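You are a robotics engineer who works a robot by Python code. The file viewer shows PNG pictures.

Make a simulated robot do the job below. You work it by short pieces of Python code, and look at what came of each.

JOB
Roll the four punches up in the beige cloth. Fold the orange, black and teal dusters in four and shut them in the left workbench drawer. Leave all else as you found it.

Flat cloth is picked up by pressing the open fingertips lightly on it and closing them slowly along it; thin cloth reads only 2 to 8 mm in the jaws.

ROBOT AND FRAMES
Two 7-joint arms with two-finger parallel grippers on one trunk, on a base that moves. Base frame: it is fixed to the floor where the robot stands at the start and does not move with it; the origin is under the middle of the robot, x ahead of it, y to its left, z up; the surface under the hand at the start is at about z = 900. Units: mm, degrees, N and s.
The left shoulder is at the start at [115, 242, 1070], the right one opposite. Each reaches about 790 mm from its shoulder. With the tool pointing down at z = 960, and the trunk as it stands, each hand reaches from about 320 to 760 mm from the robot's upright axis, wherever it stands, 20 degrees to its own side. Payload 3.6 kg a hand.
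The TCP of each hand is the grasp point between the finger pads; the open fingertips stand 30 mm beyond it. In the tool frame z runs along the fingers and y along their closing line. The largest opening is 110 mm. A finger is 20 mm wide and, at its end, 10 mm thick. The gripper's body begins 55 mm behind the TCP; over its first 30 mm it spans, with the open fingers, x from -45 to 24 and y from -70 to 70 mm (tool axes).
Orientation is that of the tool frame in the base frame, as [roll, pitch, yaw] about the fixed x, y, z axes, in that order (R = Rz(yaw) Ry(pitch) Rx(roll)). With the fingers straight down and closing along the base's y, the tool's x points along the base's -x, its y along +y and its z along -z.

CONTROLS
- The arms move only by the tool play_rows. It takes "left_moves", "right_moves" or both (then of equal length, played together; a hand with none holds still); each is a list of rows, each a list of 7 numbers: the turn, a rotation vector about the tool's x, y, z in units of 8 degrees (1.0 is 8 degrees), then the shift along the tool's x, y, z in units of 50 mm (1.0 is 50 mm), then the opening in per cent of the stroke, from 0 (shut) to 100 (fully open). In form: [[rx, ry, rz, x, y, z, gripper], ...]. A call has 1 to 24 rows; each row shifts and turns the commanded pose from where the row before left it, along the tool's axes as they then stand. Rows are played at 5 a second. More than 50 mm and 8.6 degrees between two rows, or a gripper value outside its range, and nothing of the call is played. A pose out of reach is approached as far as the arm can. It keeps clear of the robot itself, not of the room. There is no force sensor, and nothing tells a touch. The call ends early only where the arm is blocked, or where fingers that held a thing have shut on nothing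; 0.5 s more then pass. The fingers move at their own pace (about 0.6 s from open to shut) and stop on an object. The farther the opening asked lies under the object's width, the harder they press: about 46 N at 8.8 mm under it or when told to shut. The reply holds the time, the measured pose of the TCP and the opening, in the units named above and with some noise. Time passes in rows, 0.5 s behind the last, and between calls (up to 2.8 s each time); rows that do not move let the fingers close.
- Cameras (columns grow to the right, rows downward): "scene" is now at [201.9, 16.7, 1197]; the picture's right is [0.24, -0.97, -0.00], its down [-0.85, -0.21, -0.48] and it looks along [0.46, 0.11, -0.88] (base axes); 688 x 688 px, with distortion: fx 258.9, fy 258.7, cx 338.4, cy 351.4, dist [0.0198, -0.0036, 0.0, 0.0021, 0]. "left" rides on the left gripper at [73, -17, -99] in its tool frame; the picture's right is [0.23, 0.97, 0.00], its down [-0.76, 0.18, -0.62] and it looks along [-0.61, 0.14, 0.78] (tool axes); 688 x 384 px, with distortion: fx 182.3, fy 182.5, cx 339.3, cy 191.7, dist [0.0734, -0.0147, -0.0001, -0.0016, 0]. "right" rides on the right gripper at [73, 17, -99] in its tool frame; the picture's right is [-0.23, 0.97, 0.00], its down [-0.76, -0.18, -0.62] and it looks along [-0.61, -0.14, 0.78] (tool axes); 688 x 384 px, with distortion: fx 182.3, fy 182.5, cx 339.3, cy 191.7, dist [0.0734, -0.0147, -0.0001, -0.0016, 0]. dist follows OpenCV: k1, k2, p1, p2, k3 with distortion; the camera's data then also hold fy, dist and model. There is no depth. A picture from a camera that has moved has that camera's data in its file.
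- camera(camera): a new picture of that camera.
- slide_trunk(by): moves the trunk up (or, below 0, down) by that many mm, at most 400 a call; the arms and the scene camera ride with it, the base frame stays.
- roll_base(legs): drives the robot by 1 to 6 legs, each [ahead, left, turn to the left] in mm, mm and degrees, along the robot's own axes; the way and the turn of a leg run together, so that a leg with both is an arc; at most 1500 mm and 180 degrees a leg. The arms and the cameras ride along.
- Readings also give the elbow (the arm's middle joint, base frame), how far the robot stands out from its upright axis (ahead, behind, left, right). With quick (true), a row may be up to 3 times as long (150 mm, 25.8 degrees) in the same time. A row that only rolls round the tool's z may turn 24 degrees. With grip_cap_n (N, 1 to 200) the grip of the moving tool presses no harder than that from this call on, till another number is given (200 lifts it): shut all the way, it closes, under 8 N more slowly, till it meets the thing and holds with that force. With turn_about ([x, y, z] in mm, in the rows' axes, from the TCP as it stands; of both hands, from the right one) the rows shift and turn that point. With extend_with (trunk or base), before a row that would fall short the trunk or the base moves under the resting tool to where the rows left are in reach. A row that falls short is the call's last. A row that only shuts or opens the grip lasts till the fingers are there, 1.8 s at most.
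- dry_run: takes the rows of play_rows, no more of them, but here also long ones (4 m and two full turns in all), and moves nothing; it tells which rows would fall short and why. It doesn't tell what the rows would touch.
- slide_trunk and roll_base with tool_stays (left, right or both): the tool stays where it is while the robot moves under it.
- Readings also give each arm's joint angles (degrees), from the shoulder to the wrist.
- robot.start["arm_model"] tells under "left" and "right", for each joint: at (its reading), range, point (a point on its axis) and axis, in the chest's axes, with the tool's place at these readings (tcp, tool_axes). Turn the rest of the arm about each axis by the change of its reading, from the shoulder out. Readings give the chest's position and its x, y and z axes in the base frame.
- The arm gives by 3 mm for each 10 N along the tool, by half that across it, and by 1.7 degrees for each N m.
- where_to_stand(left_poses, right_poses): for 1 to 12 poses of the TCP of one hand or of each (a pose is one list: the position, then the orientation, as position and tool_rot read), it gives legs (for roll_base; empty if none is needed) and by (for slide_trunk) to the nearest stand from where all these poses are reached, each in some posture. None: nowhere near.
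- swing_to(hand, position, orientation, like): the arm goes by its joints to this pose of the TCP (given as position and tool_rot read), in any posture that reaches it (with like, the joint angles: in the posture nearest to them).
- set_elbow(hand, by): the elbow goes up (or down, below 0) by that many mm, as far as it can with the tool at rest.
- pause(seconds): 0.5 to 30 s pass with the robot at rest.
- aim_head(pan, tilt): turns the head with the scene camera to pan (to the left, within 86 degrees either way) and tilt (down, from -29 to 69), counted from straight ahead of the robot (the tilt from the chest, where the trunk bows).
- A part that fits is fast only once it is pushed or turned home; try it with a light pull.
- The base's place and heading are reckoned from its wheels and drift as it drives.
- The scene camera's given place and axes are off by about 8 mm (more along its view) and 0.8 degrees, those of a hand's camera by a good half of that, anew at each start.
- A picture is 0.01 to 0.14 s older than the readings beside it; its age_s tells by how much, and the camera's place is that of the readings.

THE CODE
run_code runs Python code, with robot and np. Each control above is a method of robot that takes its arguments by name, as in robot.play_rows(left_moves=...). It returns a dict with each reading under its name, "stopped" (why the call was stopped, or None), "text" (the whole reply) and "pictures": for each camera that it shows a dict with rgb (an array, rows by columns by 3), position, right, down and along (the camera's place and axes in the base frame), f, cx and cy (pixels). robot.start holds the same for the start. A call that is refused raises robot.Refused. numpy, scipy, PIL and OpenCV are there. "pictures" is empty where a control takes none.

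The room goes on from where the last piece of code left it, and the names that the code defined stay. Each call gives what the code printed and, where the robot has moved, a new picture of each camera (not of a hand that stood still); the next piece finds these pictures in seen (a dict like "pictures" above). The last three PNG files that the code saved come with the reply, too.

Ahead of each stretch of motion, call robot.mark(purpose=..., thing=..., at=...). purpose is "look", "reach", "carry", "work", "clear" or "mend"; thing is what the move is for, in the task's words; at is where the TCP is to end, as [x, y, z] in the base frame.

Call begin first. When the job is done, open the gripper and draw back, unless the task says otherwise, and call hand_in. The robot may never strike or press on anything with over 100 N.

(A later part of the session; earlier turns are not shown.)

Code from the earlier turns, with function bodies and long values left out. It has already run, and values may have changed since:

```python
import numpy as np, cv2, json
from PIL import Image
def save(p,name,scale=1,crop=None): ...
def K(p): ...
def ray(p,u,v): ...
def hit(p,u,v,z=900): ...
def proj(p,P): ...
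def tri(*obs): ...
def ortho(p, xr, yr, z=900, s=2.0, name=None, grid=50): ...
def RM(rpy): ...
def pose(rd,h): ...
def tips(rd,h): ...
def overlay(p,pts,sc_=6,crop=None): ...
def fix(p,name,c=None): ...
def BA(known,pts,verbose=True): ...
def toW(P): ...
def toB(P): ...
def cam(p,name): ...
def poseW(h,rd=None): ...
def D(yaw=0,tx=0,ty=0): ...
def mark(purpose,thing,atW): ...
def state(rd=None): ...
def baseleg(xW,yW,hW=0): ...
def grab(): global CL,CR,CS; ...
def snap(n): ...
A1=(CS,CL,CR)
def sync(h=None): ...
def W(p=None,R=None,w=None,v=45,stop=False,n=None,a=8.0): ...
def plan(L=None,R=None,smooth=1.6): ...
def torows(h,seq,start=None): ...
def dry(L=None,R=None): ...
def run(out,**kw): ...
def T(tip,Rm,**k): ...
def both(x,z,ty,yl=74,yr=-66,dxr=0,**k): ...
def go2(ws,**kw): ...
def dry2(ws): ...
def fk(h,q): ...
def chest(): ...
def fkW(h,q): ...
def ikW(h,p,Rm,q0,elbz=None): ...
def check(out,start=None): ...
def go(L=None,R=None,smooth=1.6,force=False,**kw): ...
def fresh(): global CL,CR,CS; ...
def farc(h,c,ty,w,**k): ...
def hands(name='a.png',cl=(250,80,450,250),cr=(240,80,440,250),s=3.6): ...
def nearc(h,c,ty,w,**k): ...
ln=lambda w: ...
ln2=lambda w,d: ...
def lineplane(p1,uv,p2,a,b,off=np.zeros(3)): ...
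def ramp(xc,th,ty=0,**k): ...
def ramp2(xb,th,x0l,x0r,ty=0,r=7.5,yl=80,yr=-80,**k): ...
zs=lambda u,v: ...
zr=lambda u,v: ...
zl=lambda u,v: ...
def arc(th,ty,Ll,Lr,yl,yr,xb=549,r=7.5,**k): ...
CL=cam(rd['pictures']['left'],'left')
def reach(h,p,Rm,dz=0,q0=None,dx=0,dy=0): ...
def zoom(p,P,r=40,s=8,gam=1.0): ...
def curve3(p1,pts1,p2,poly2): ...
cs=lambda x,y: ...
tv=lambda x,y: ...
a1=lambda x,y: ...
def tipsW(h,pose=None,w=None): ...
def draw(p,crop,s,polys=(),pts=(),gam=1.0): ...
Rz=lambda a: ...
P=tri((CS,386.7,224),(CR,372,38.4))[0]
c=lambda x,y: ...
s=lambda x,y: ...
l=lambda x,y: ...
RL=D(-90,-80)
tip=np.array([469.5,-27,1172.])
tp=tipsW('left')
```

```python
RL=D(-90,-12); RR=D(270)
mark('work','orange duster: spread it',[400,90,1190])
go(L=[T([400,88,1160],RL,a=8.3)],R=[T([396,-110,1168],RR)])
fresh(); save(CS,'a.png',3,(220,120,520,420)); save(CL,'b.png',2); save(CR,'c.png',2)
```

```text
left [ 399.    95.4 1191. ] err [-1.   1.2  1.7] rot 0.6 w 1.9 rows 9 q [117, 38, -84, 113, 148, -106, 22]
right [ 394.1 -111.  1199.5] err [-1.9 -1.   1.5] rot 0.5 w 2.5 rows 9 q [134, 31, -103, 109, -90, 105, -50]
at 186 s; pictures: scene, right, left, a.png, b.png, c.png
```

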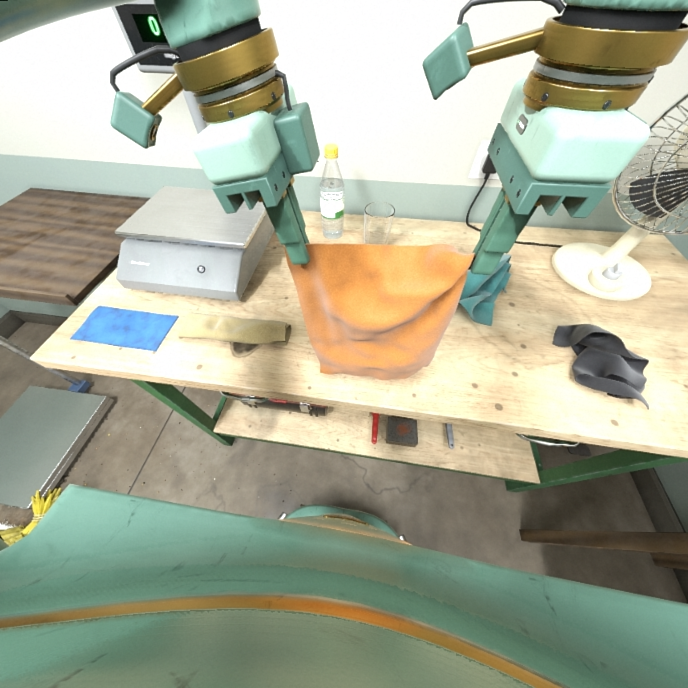

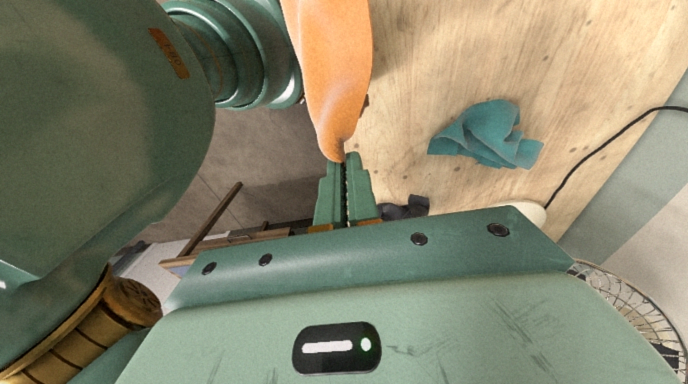

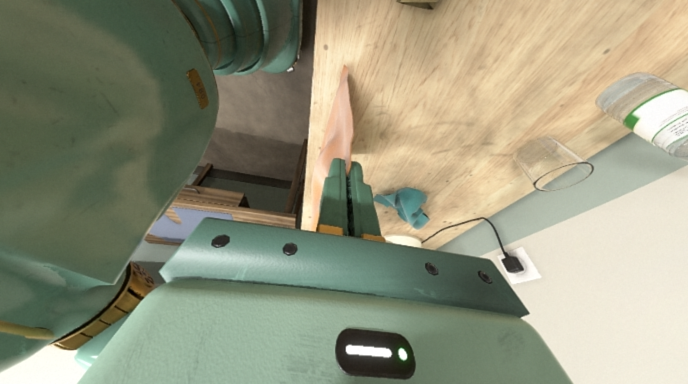

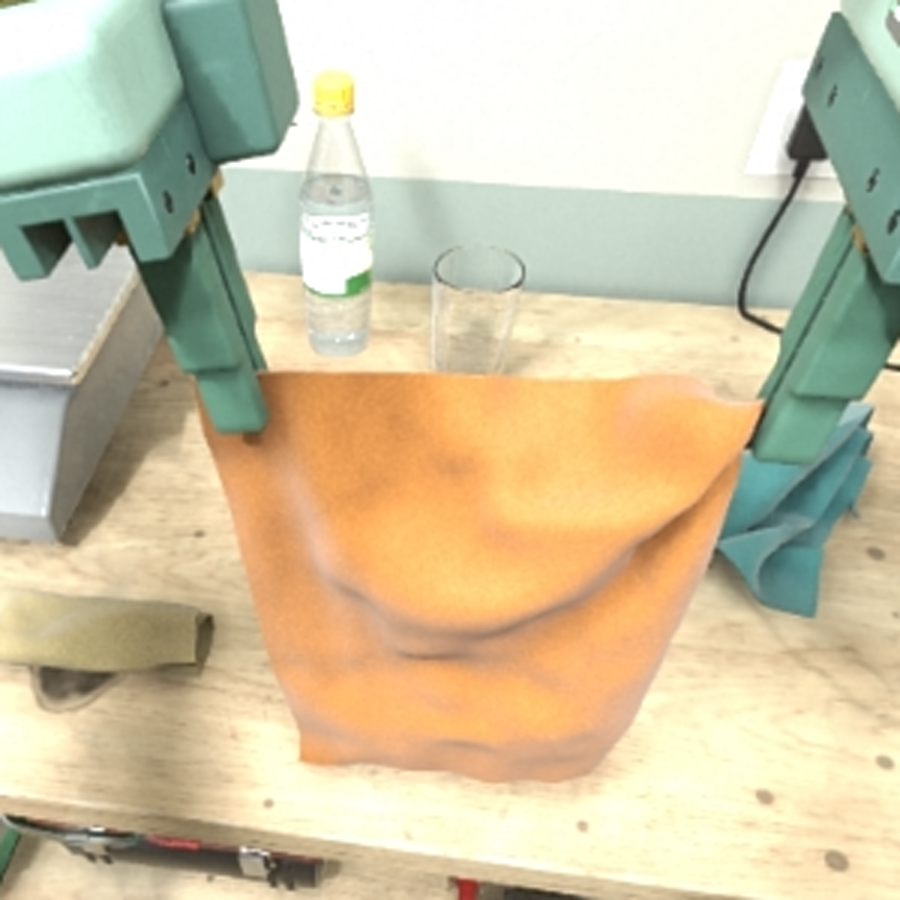

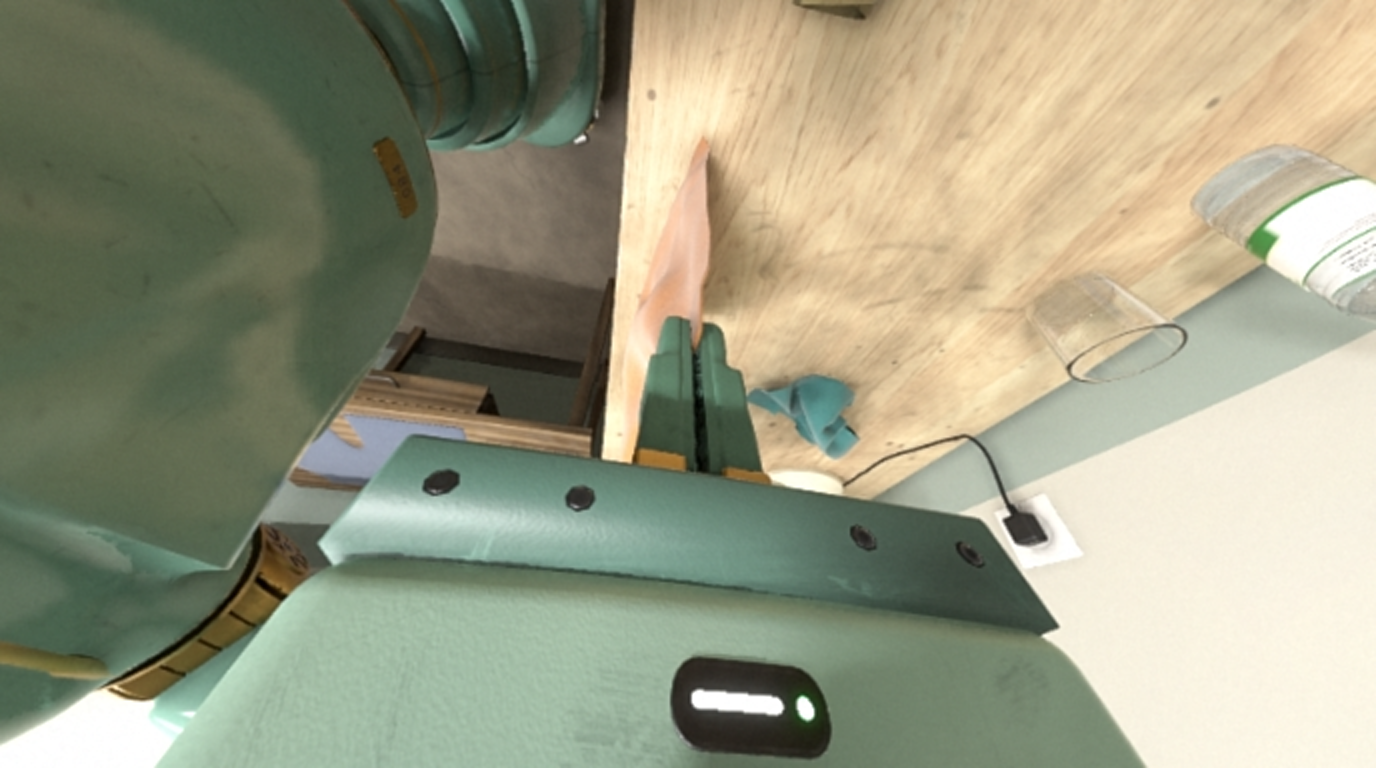

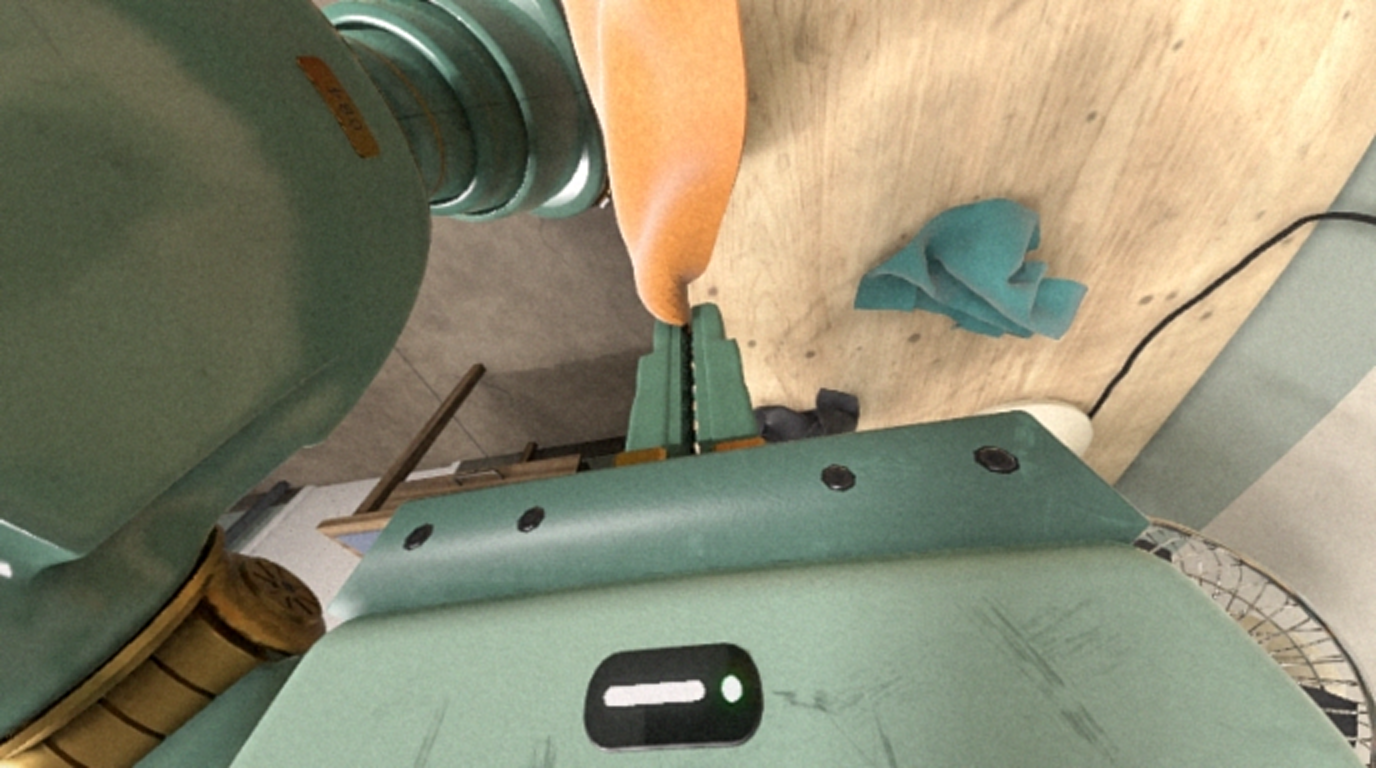

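```python
s=lambda x,y:(220+x/3-.5,120+y/3-.5)
top=curve3(CS,[s(400,373),s(500,376),s(600,380),s(660,375),s(700,380),s(730,402),s(760,402)],CR,[(369,0),(372.5,30),(373,55),(369,85),(360,112),(352,136),(344,142),(344,160)])
print(top)
print(tri((CS,*s(300,762)),(CL,352,69.5)))
save(CR,'a.png',6,(290,0,410,170)); save(CL,'b.png',6,(290,50,410,220))
print(CR['position'])
```

```text
[[ 448.4   31.6 1150.6  215. ]
 [ 422.6   -9.5 1170.2   73. ]
 [ 420.2  -46.5 1173.4    0.3]
 [ 413.   -65.3 1181.9    0.4]
 [ 405.9  -77.2 1185.8    0.3]
 [ 396.7  -86.9 1184.4    0.2]
 [ 394.8  -95.6 1186.5    0.1]]
(array([403.6,  78.2, 882.9]), [7.1, 7.1])
[ 405.4  -38.8 1296.1]
at 186 s; pictures: a.png, b.png
```

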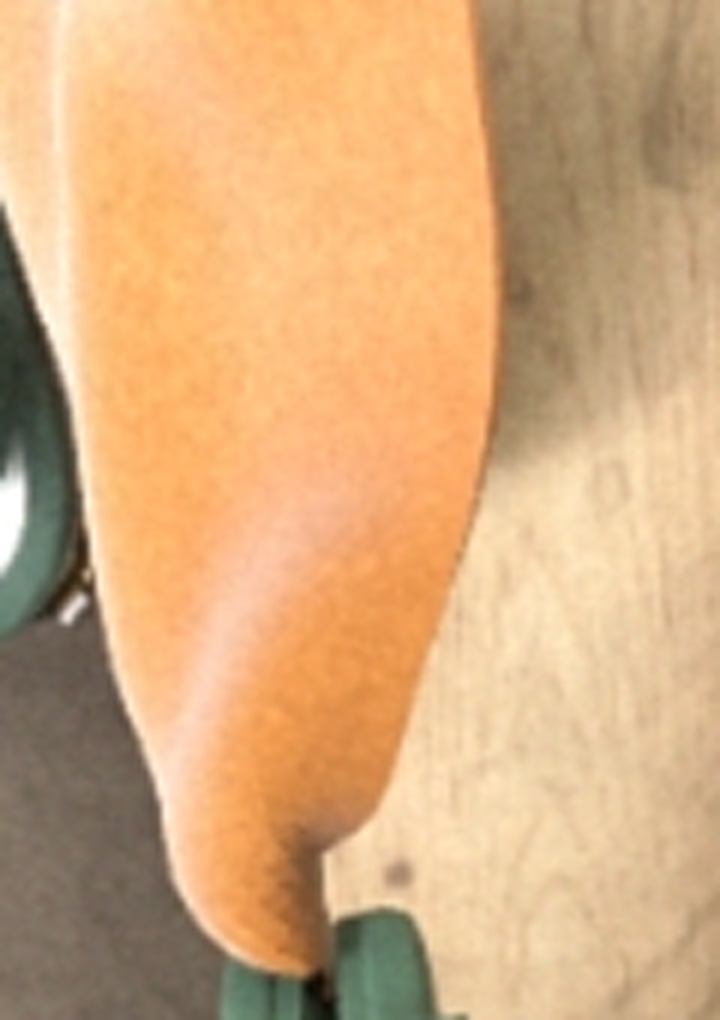

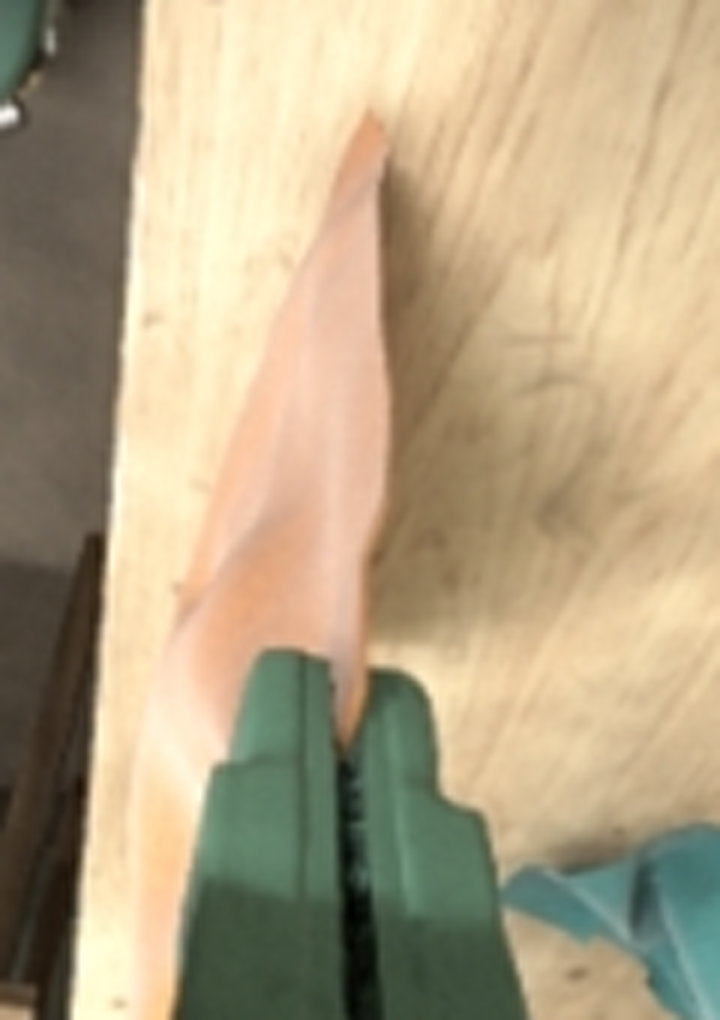

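```python
for z in (900,915,930,945):
    print(z,hit(CS,*s(300,762),z),hit(CL,290+370/6-.5,50+110/6-.5,z),hit(CS,*s(590,778),z))
ortho(CS,(320,720),(-420,260),899,1.6,'a.png');ortho(CL,(320,720),(-420,260),899,1.6,'b.png');ortho(A1[0],(320,720),(-420,260),899,1.6,'c.png')
```

```text
900 [388.6  79.9 900. ] [405.3  80.1 900. ] [ 404.7 -109.3  900. ]
915 [380.6  77.4 915. ] [404.3  84.6 915. ] [ 396.1 -105.5  915. ]
930 [372.6  74.9 930. ] [403.2  89.  930. ] [ 387.6 -101.7  930. ]
945 [364.5  72.4 945. ] [402.2  93.5 945. ] [379.  -97.9 945. ]
at 186 s; pictures: a.png, b.png, c.png
```

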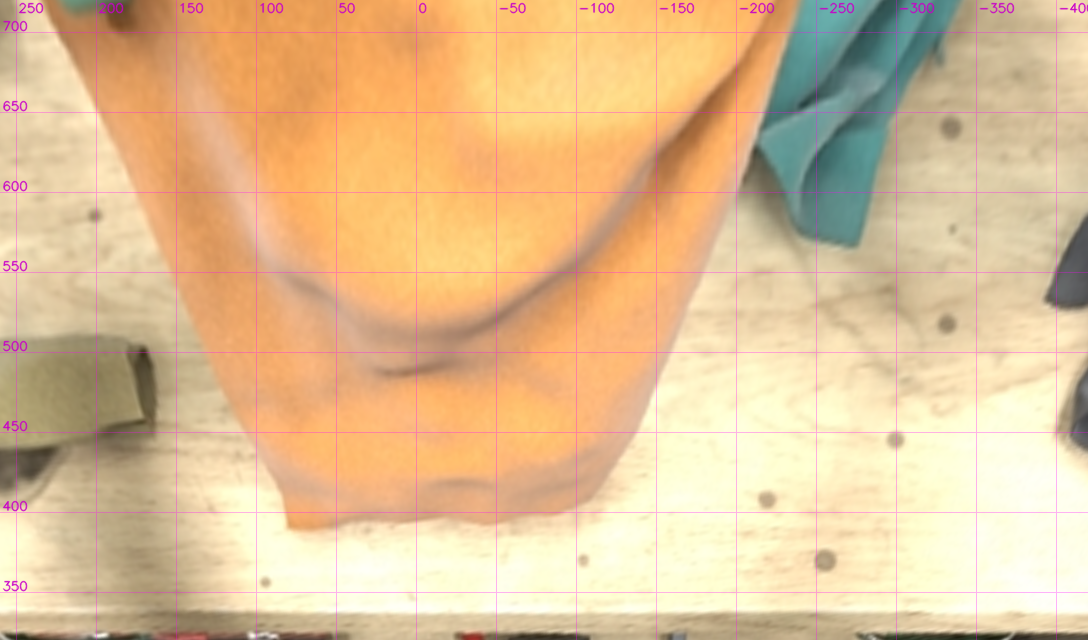

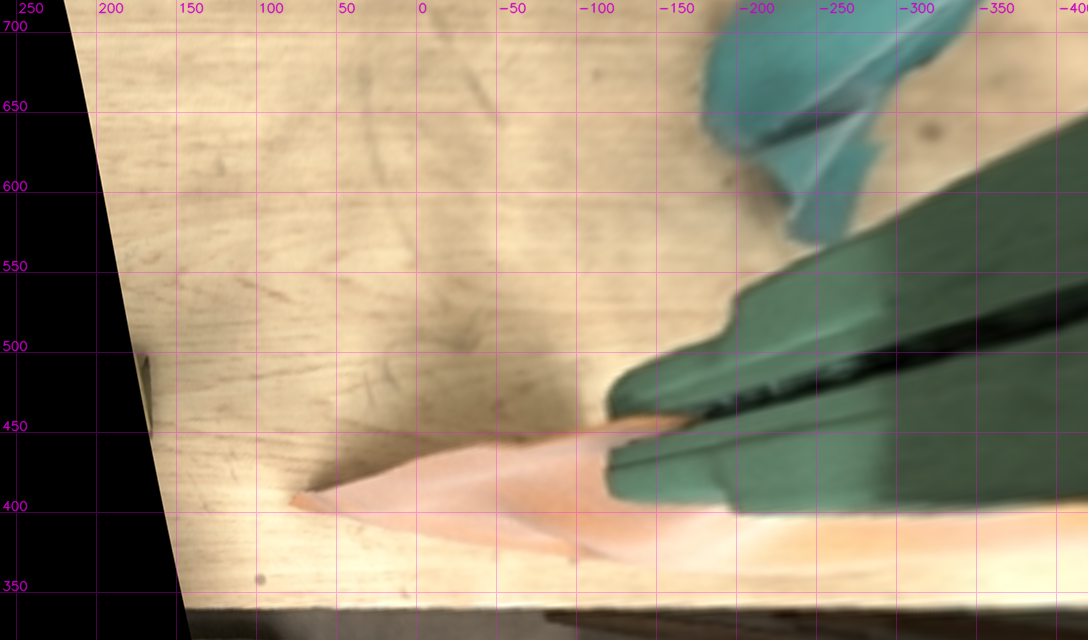

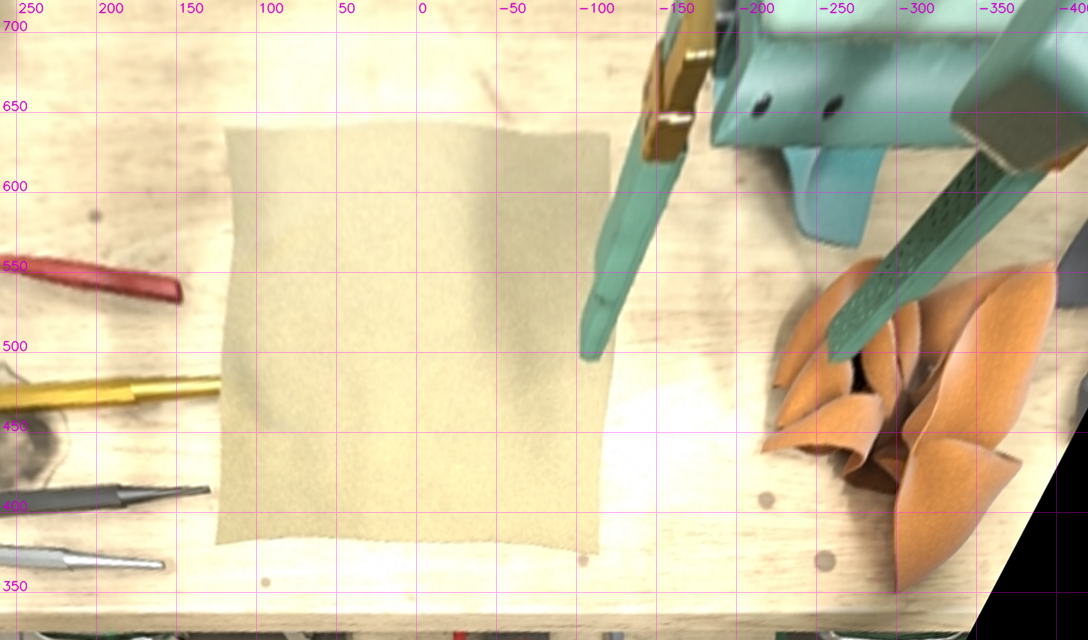

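```python
def pair(x,z,ty,yl,yr,dz=7,dx=-4,txl=-12,txr=0,yawr=270,yawl=-90,wl=None,wr=None,**k):
    return T([x,yl,z],D(yawl,txl,ty),w=wl,**k),T([x+dx,yr,z+dz],D(yawr,txr,ty),w=wr,**k)
def gop(ps,**kw): return go(L=[p[0] for p in ps],R=[p[1] for p in ps],**kw)
def dryp(ps): return dry(L=[p[0] for p in ps],R=[p[1] for p in ps])
YL,YR=94,-116
_=dryp([pair(570,1182,-10,YL,YR),pair(380,1025,-10,YL,YR),pair(450,1015,5,YL,YR),pair(515,912,22,YL,YR)])
```

```text
every row is in reach
at 189 s; pictures: scene
```

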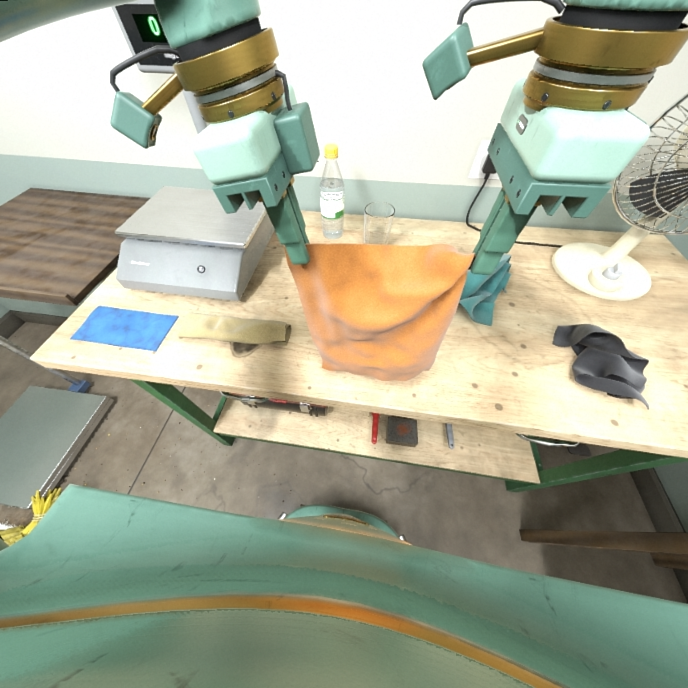

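```python
fresh()
Image.fromarray(np.hstack([draw(CS,(300,300,460,400),6),draw(CL,(300,50,400,150),6)])).save('a.png')
```

```text
at 189 s; pictures: a.png
```

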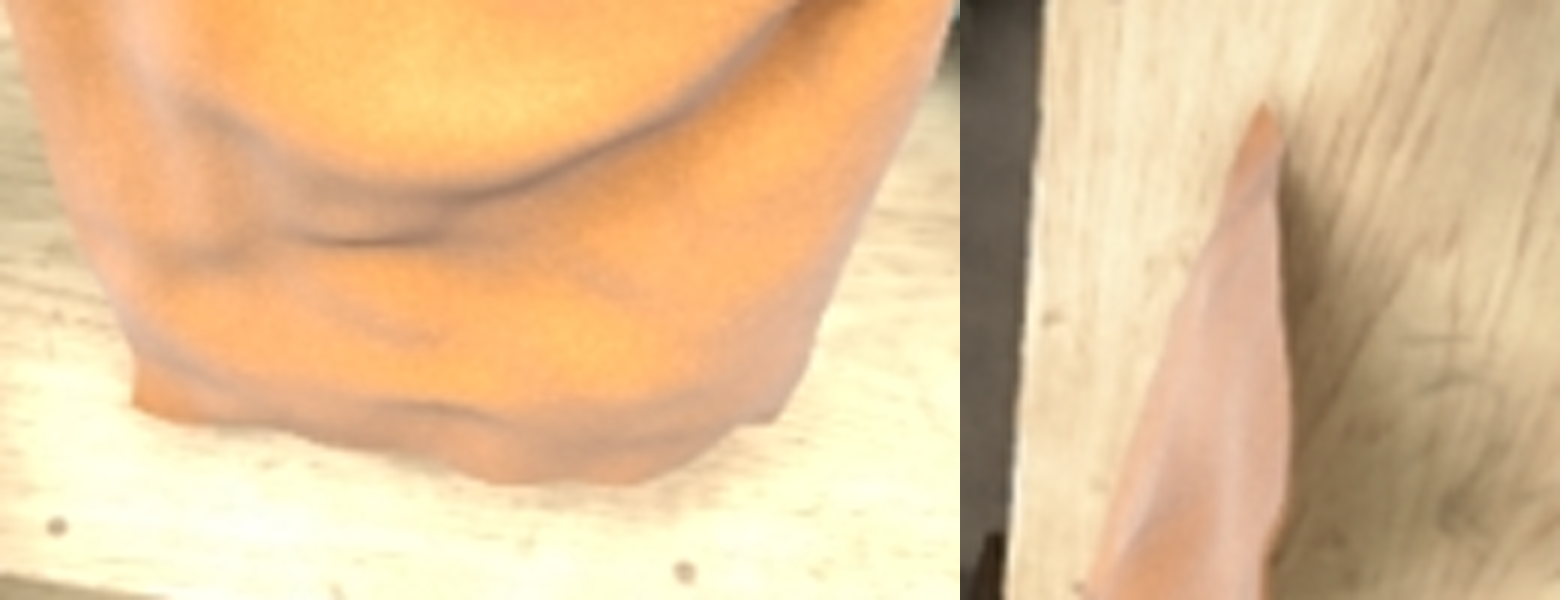

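```python
print(tri((CS,300+132/6-.5,300+407/6-.5),(CL,300+304/6-.5,50+101/6-.5)))
mark('work','orange duster: lay it out',[575,YL,1210])
gop([pair(450,1178,-3,YL,YR,v=30),pair(570,1180,-10,YL,YR,v=30)])
fresh(); save(CS,'a.png',4,(260,150,480,350)); save(CL,'b.png',2); save(CR,'c.png',2)
```

```text
(array([404. ,  79.9, 896.9]), [1.1, 1.1])
left [ 563.8  101.  1211.9] err [-1.1  0.8  3. ] rot 0.4 w 1.9 rows 6 q [112, 26, -81, 77, 136, -112, 0]
right [ 559.  -116.6 1217.8] err [-1.7 -0.6  1.3] rot 0.4 w 2.5 rows 6 q [130, 19, -110, 74, -98, 103, -72]
at 192 s; pictures: scene, right, left, a.png, b.png, c.png
```

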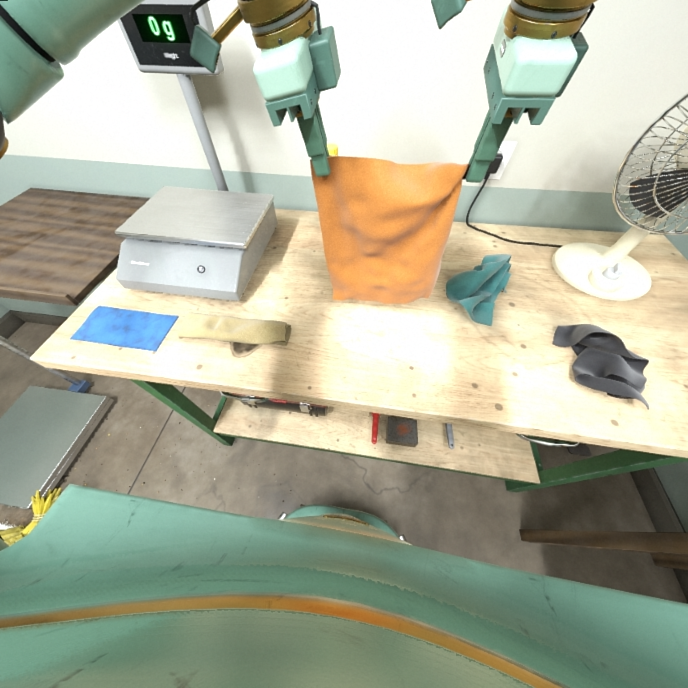

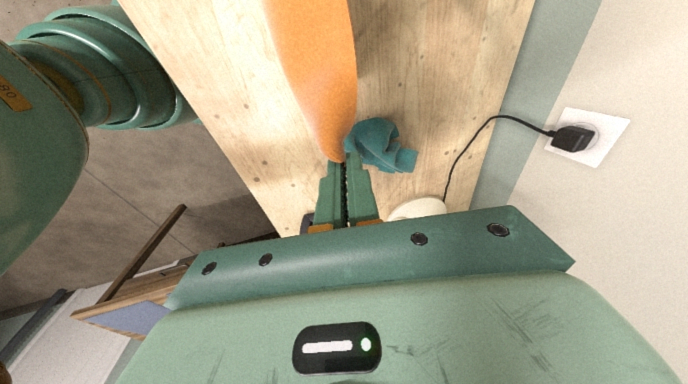

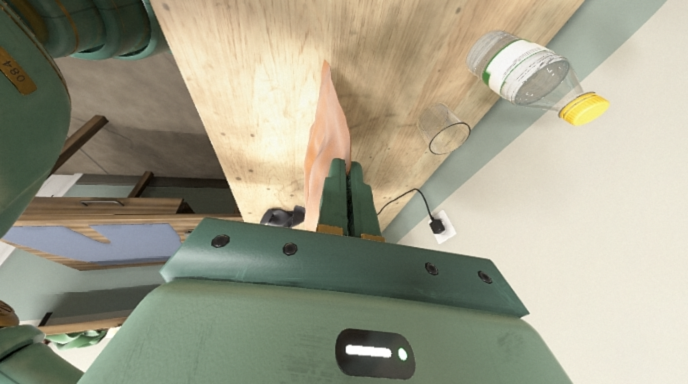

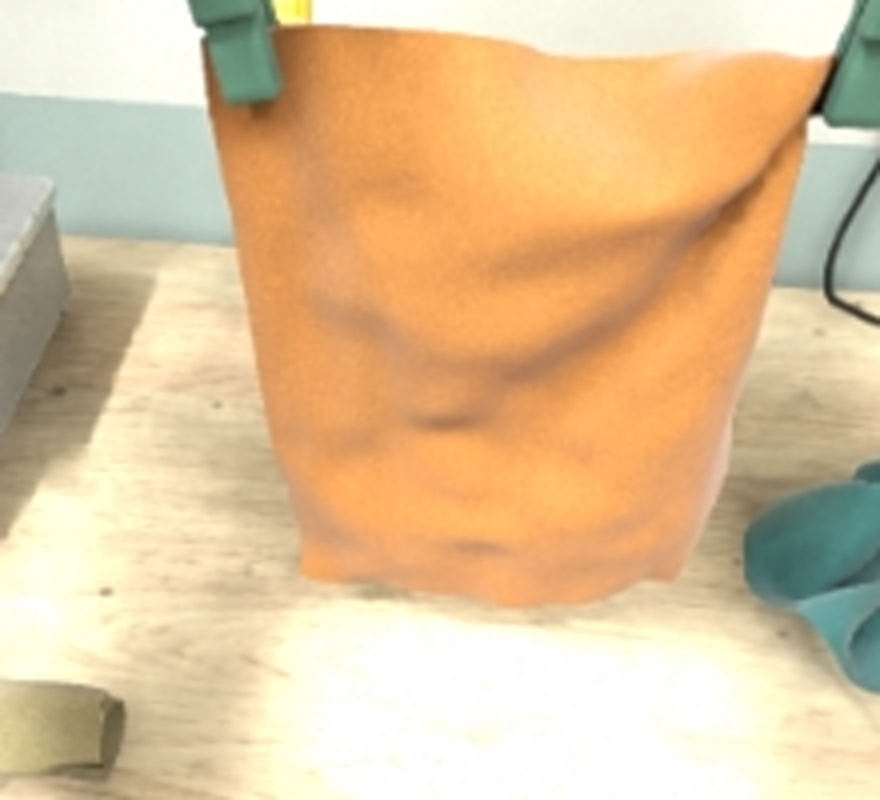

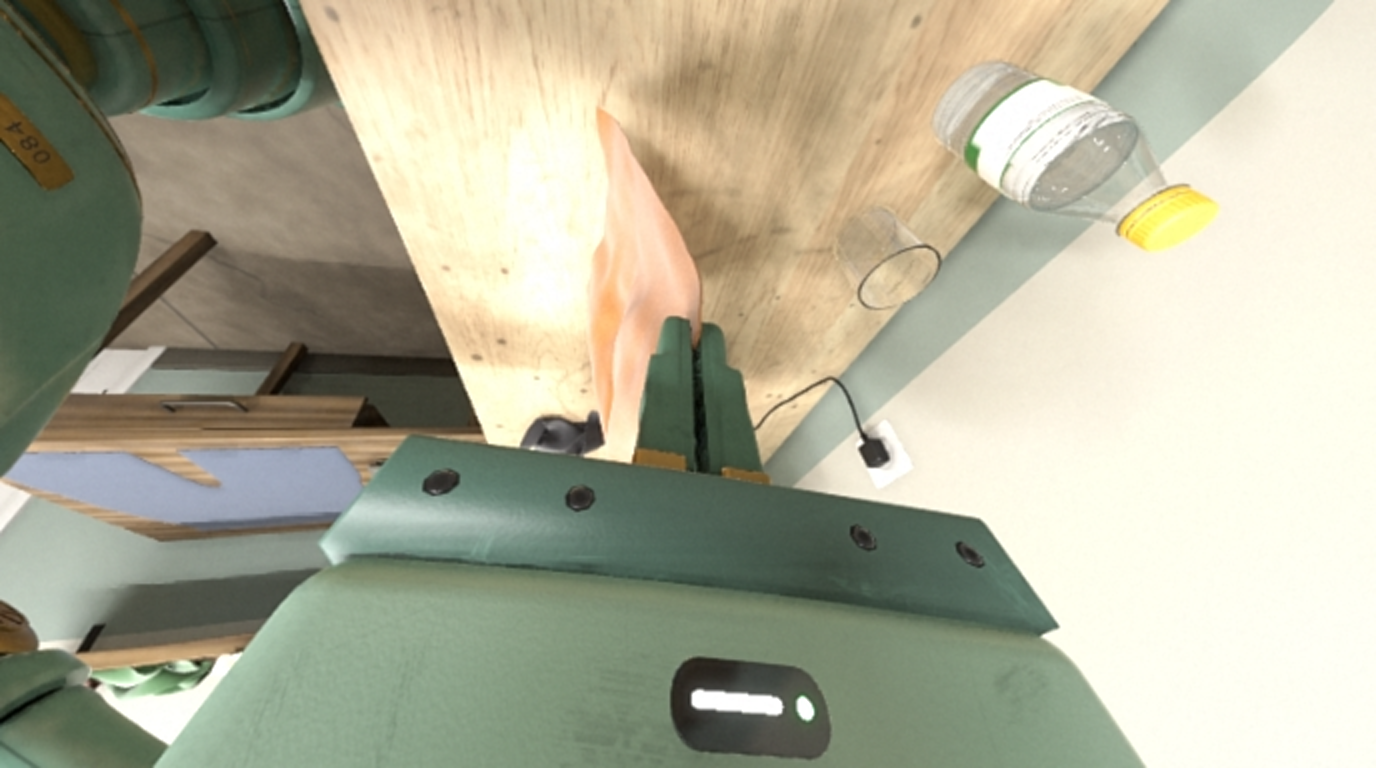

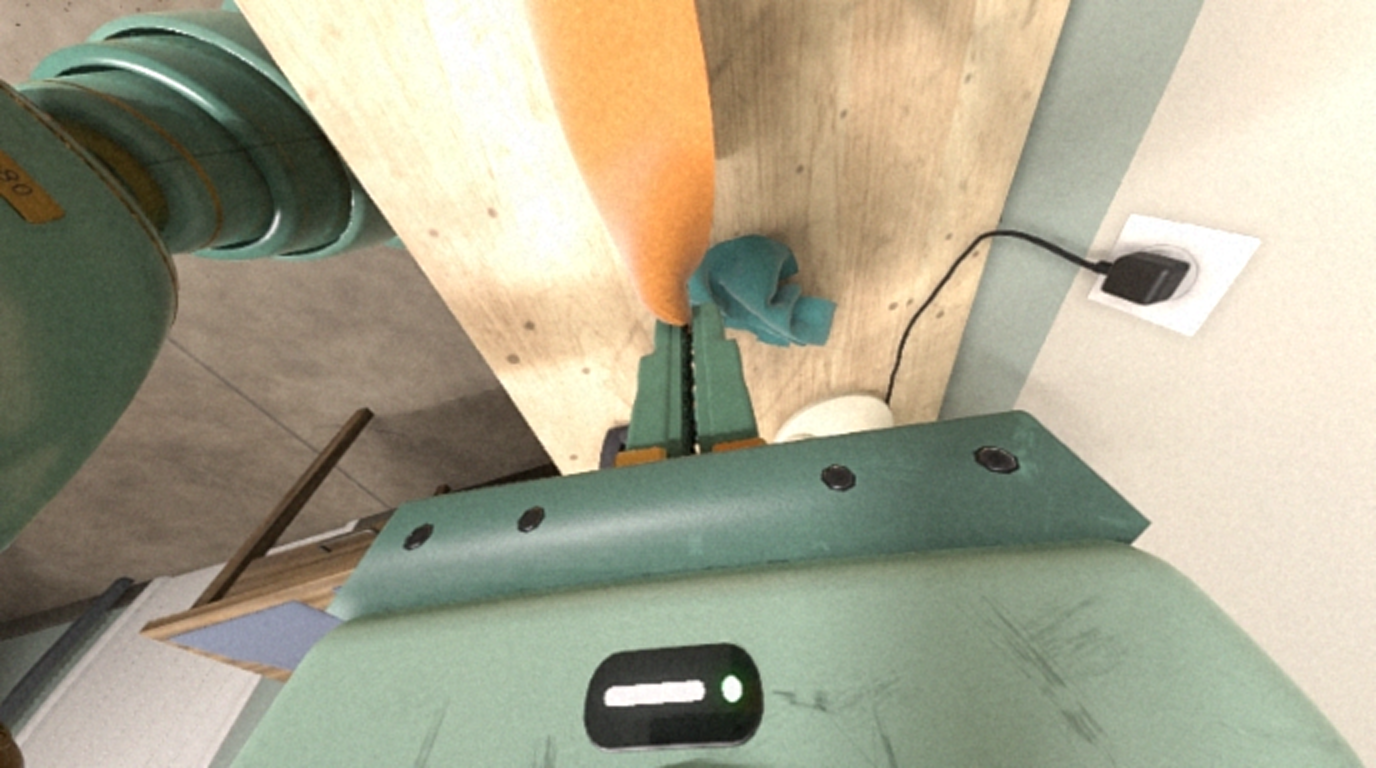

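```python
mark('work','orange duster: lay it out',[375,YL,1040])
gop([pair(530,1150,-10,YL,YR,v=30),pair(372,1008,-10,YL,YR,v=35)])
fresh(); save(CS,'a.png',4,(250,230,490,430)); save(CL,'b.png',2); save(CR,'c.png',2)
```

```text
left [ 366.9  100.9 1039. ] err [-0.   0.7  2.1] rot 0.6 w 1.9 rows 8 q [96, 43, -90, 135, 107, -94, 30]
right [ 361.1 -117.9 1046.5] err [-1.7 -1.9  2. ] rot 0.6 w 2.5 rows 8 q [119, 33, -110, 133, -116, 87, -18]
at 196 s; pictures: scene, right, left, a.png, b.png, c.png
```

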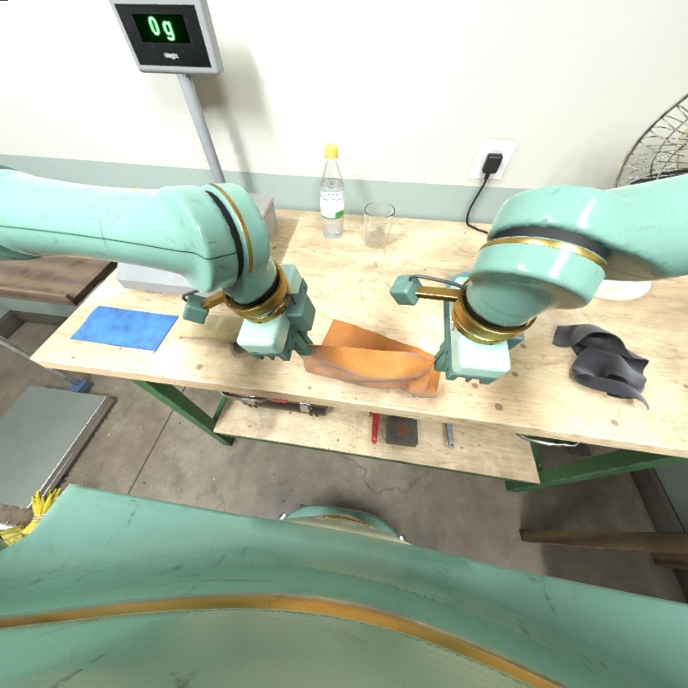

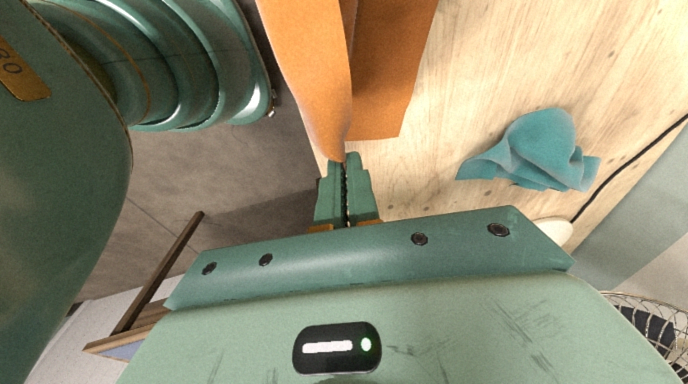

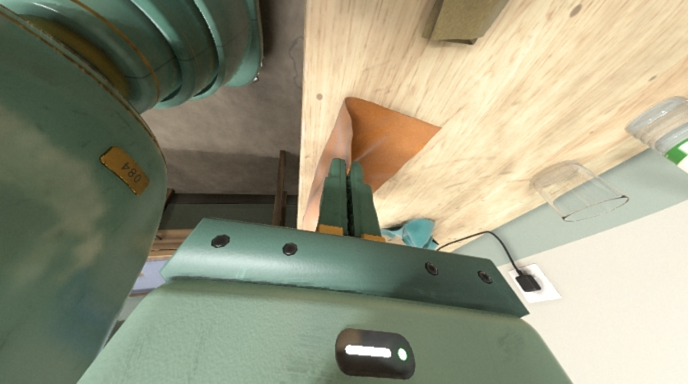

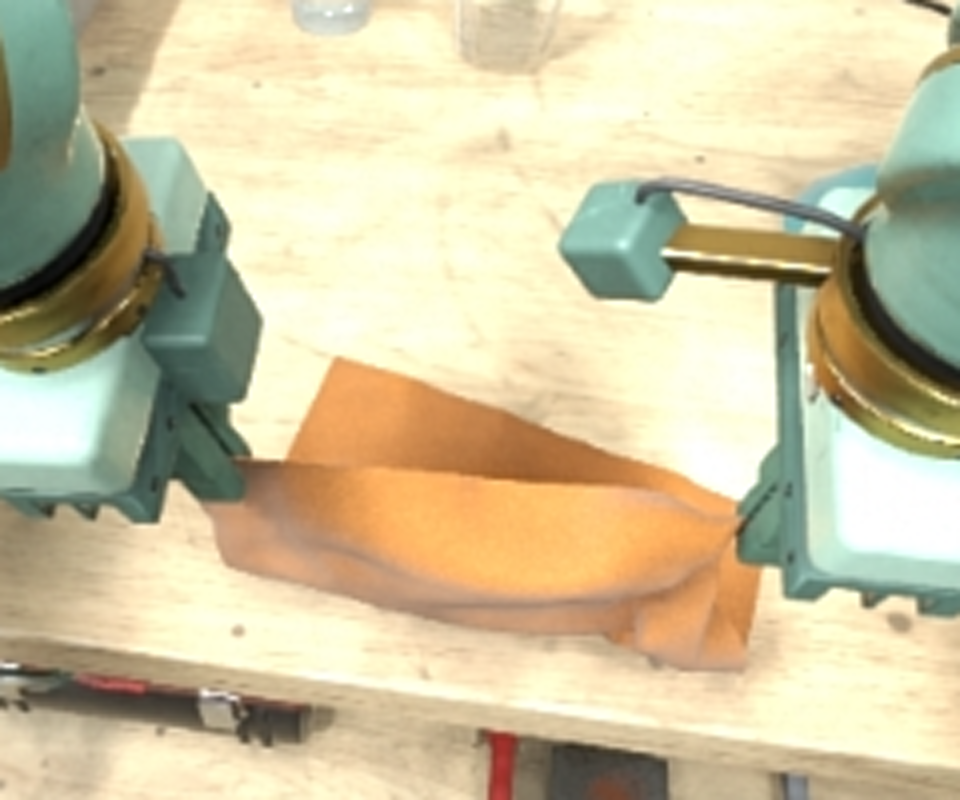

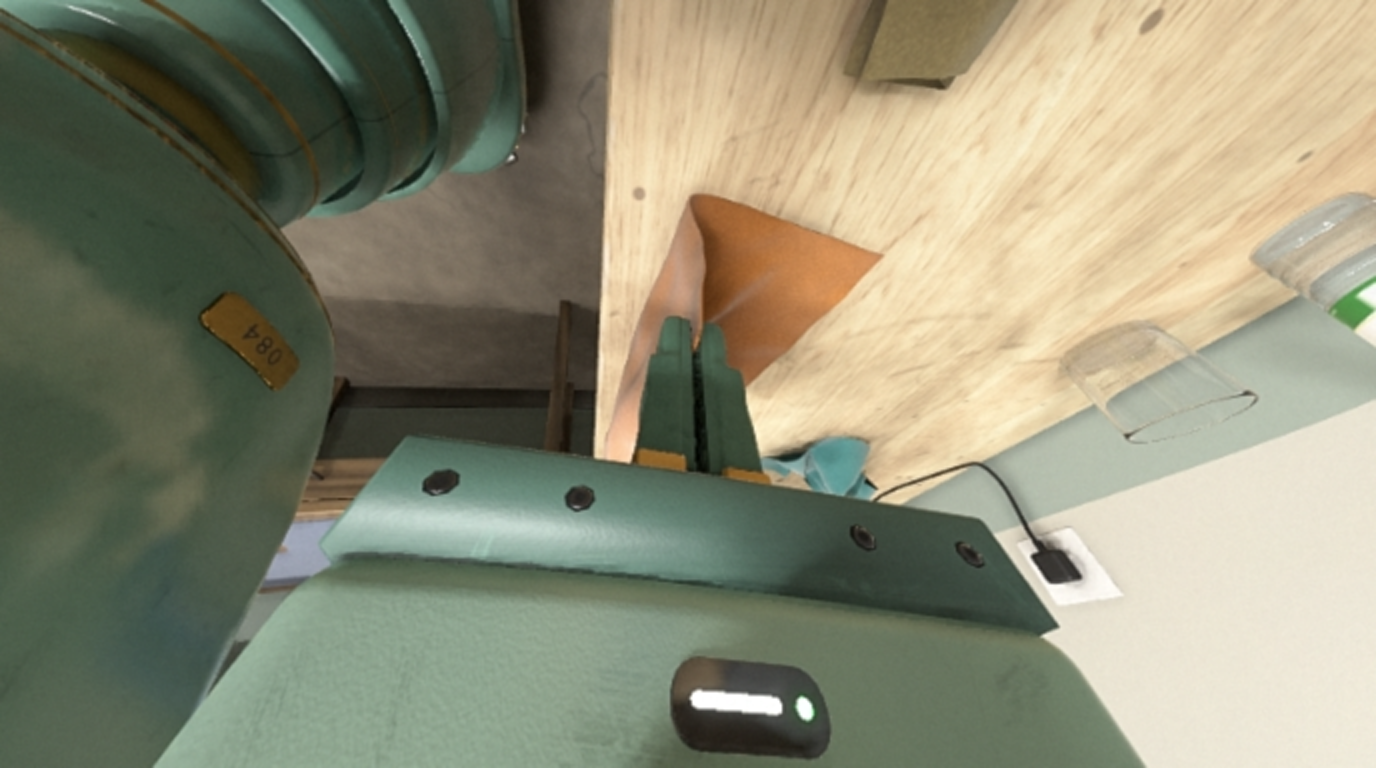

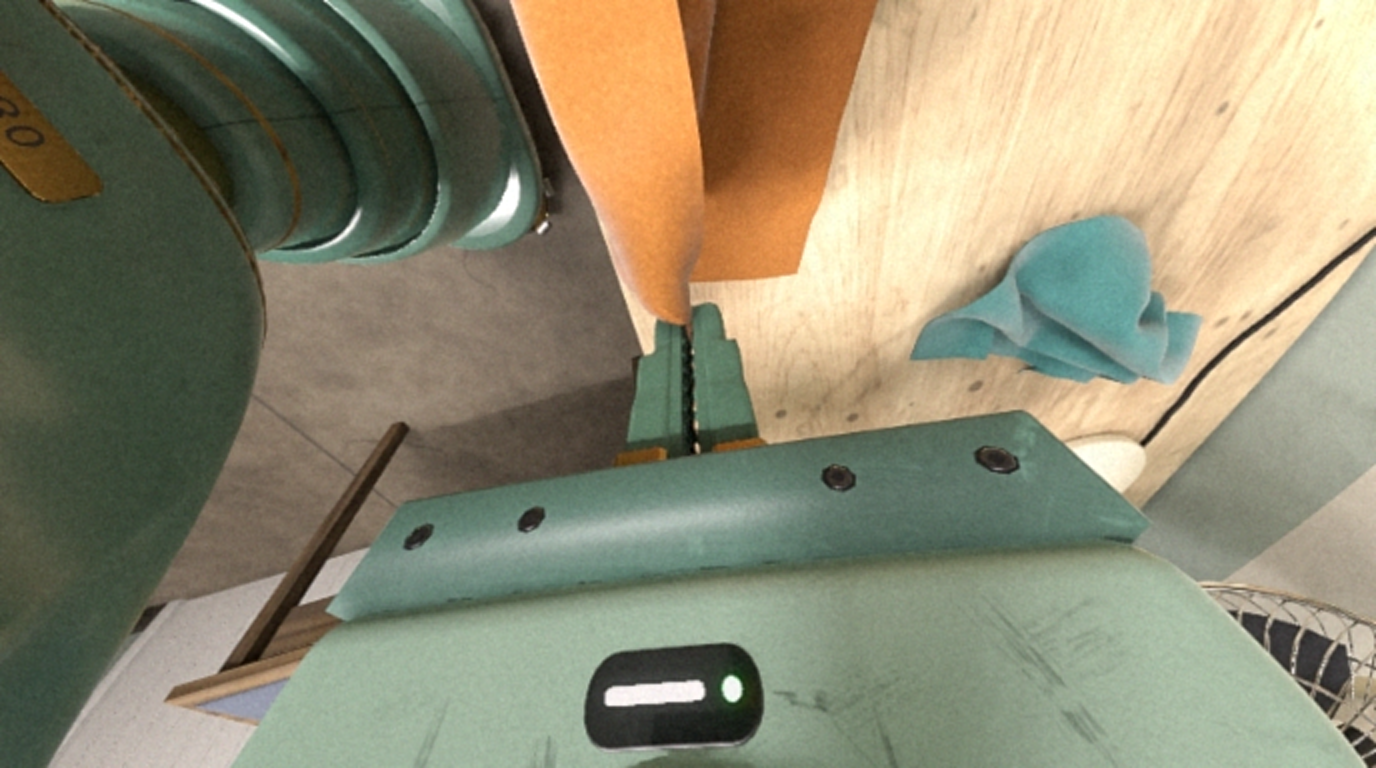

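```python
FL=hit(CS,250+336/4-.5,230+356/4-.5,900); FLl=hit(CL,441,127,900); FR=hit(CR,398.6,136.5,902.5)
print(FL,FLl,FR,np.linalg.norm(FL-FR))
print('bendL',hit(CL,348,97,903),hit(CS,250+228/4,230+567/4,905),'bendR',hit(CS,250+745/4,230+668/4,905),hit(CR,346,141,902.5))
ortho(CS,(330,580),(-200,160),900,3,'a.png'); ortho(CR,(330,580),(-200,160),902,3,'b.png')
save(CS,'c.png',10,(385,335,455,410))
```

```text
[534.9  75.2 900. ] [532.6  81.1 900. ] [ 456.6 -165.4  902.5] 253.0789972566282
bendL [390.  104.7 903. ] [386.2 104.4 905. ] bendR [ 369.1 -143.5  905. ] [ 382.1 -149.5  902.5]
at 196 s; pictures: a.png, b.png, c.png
```

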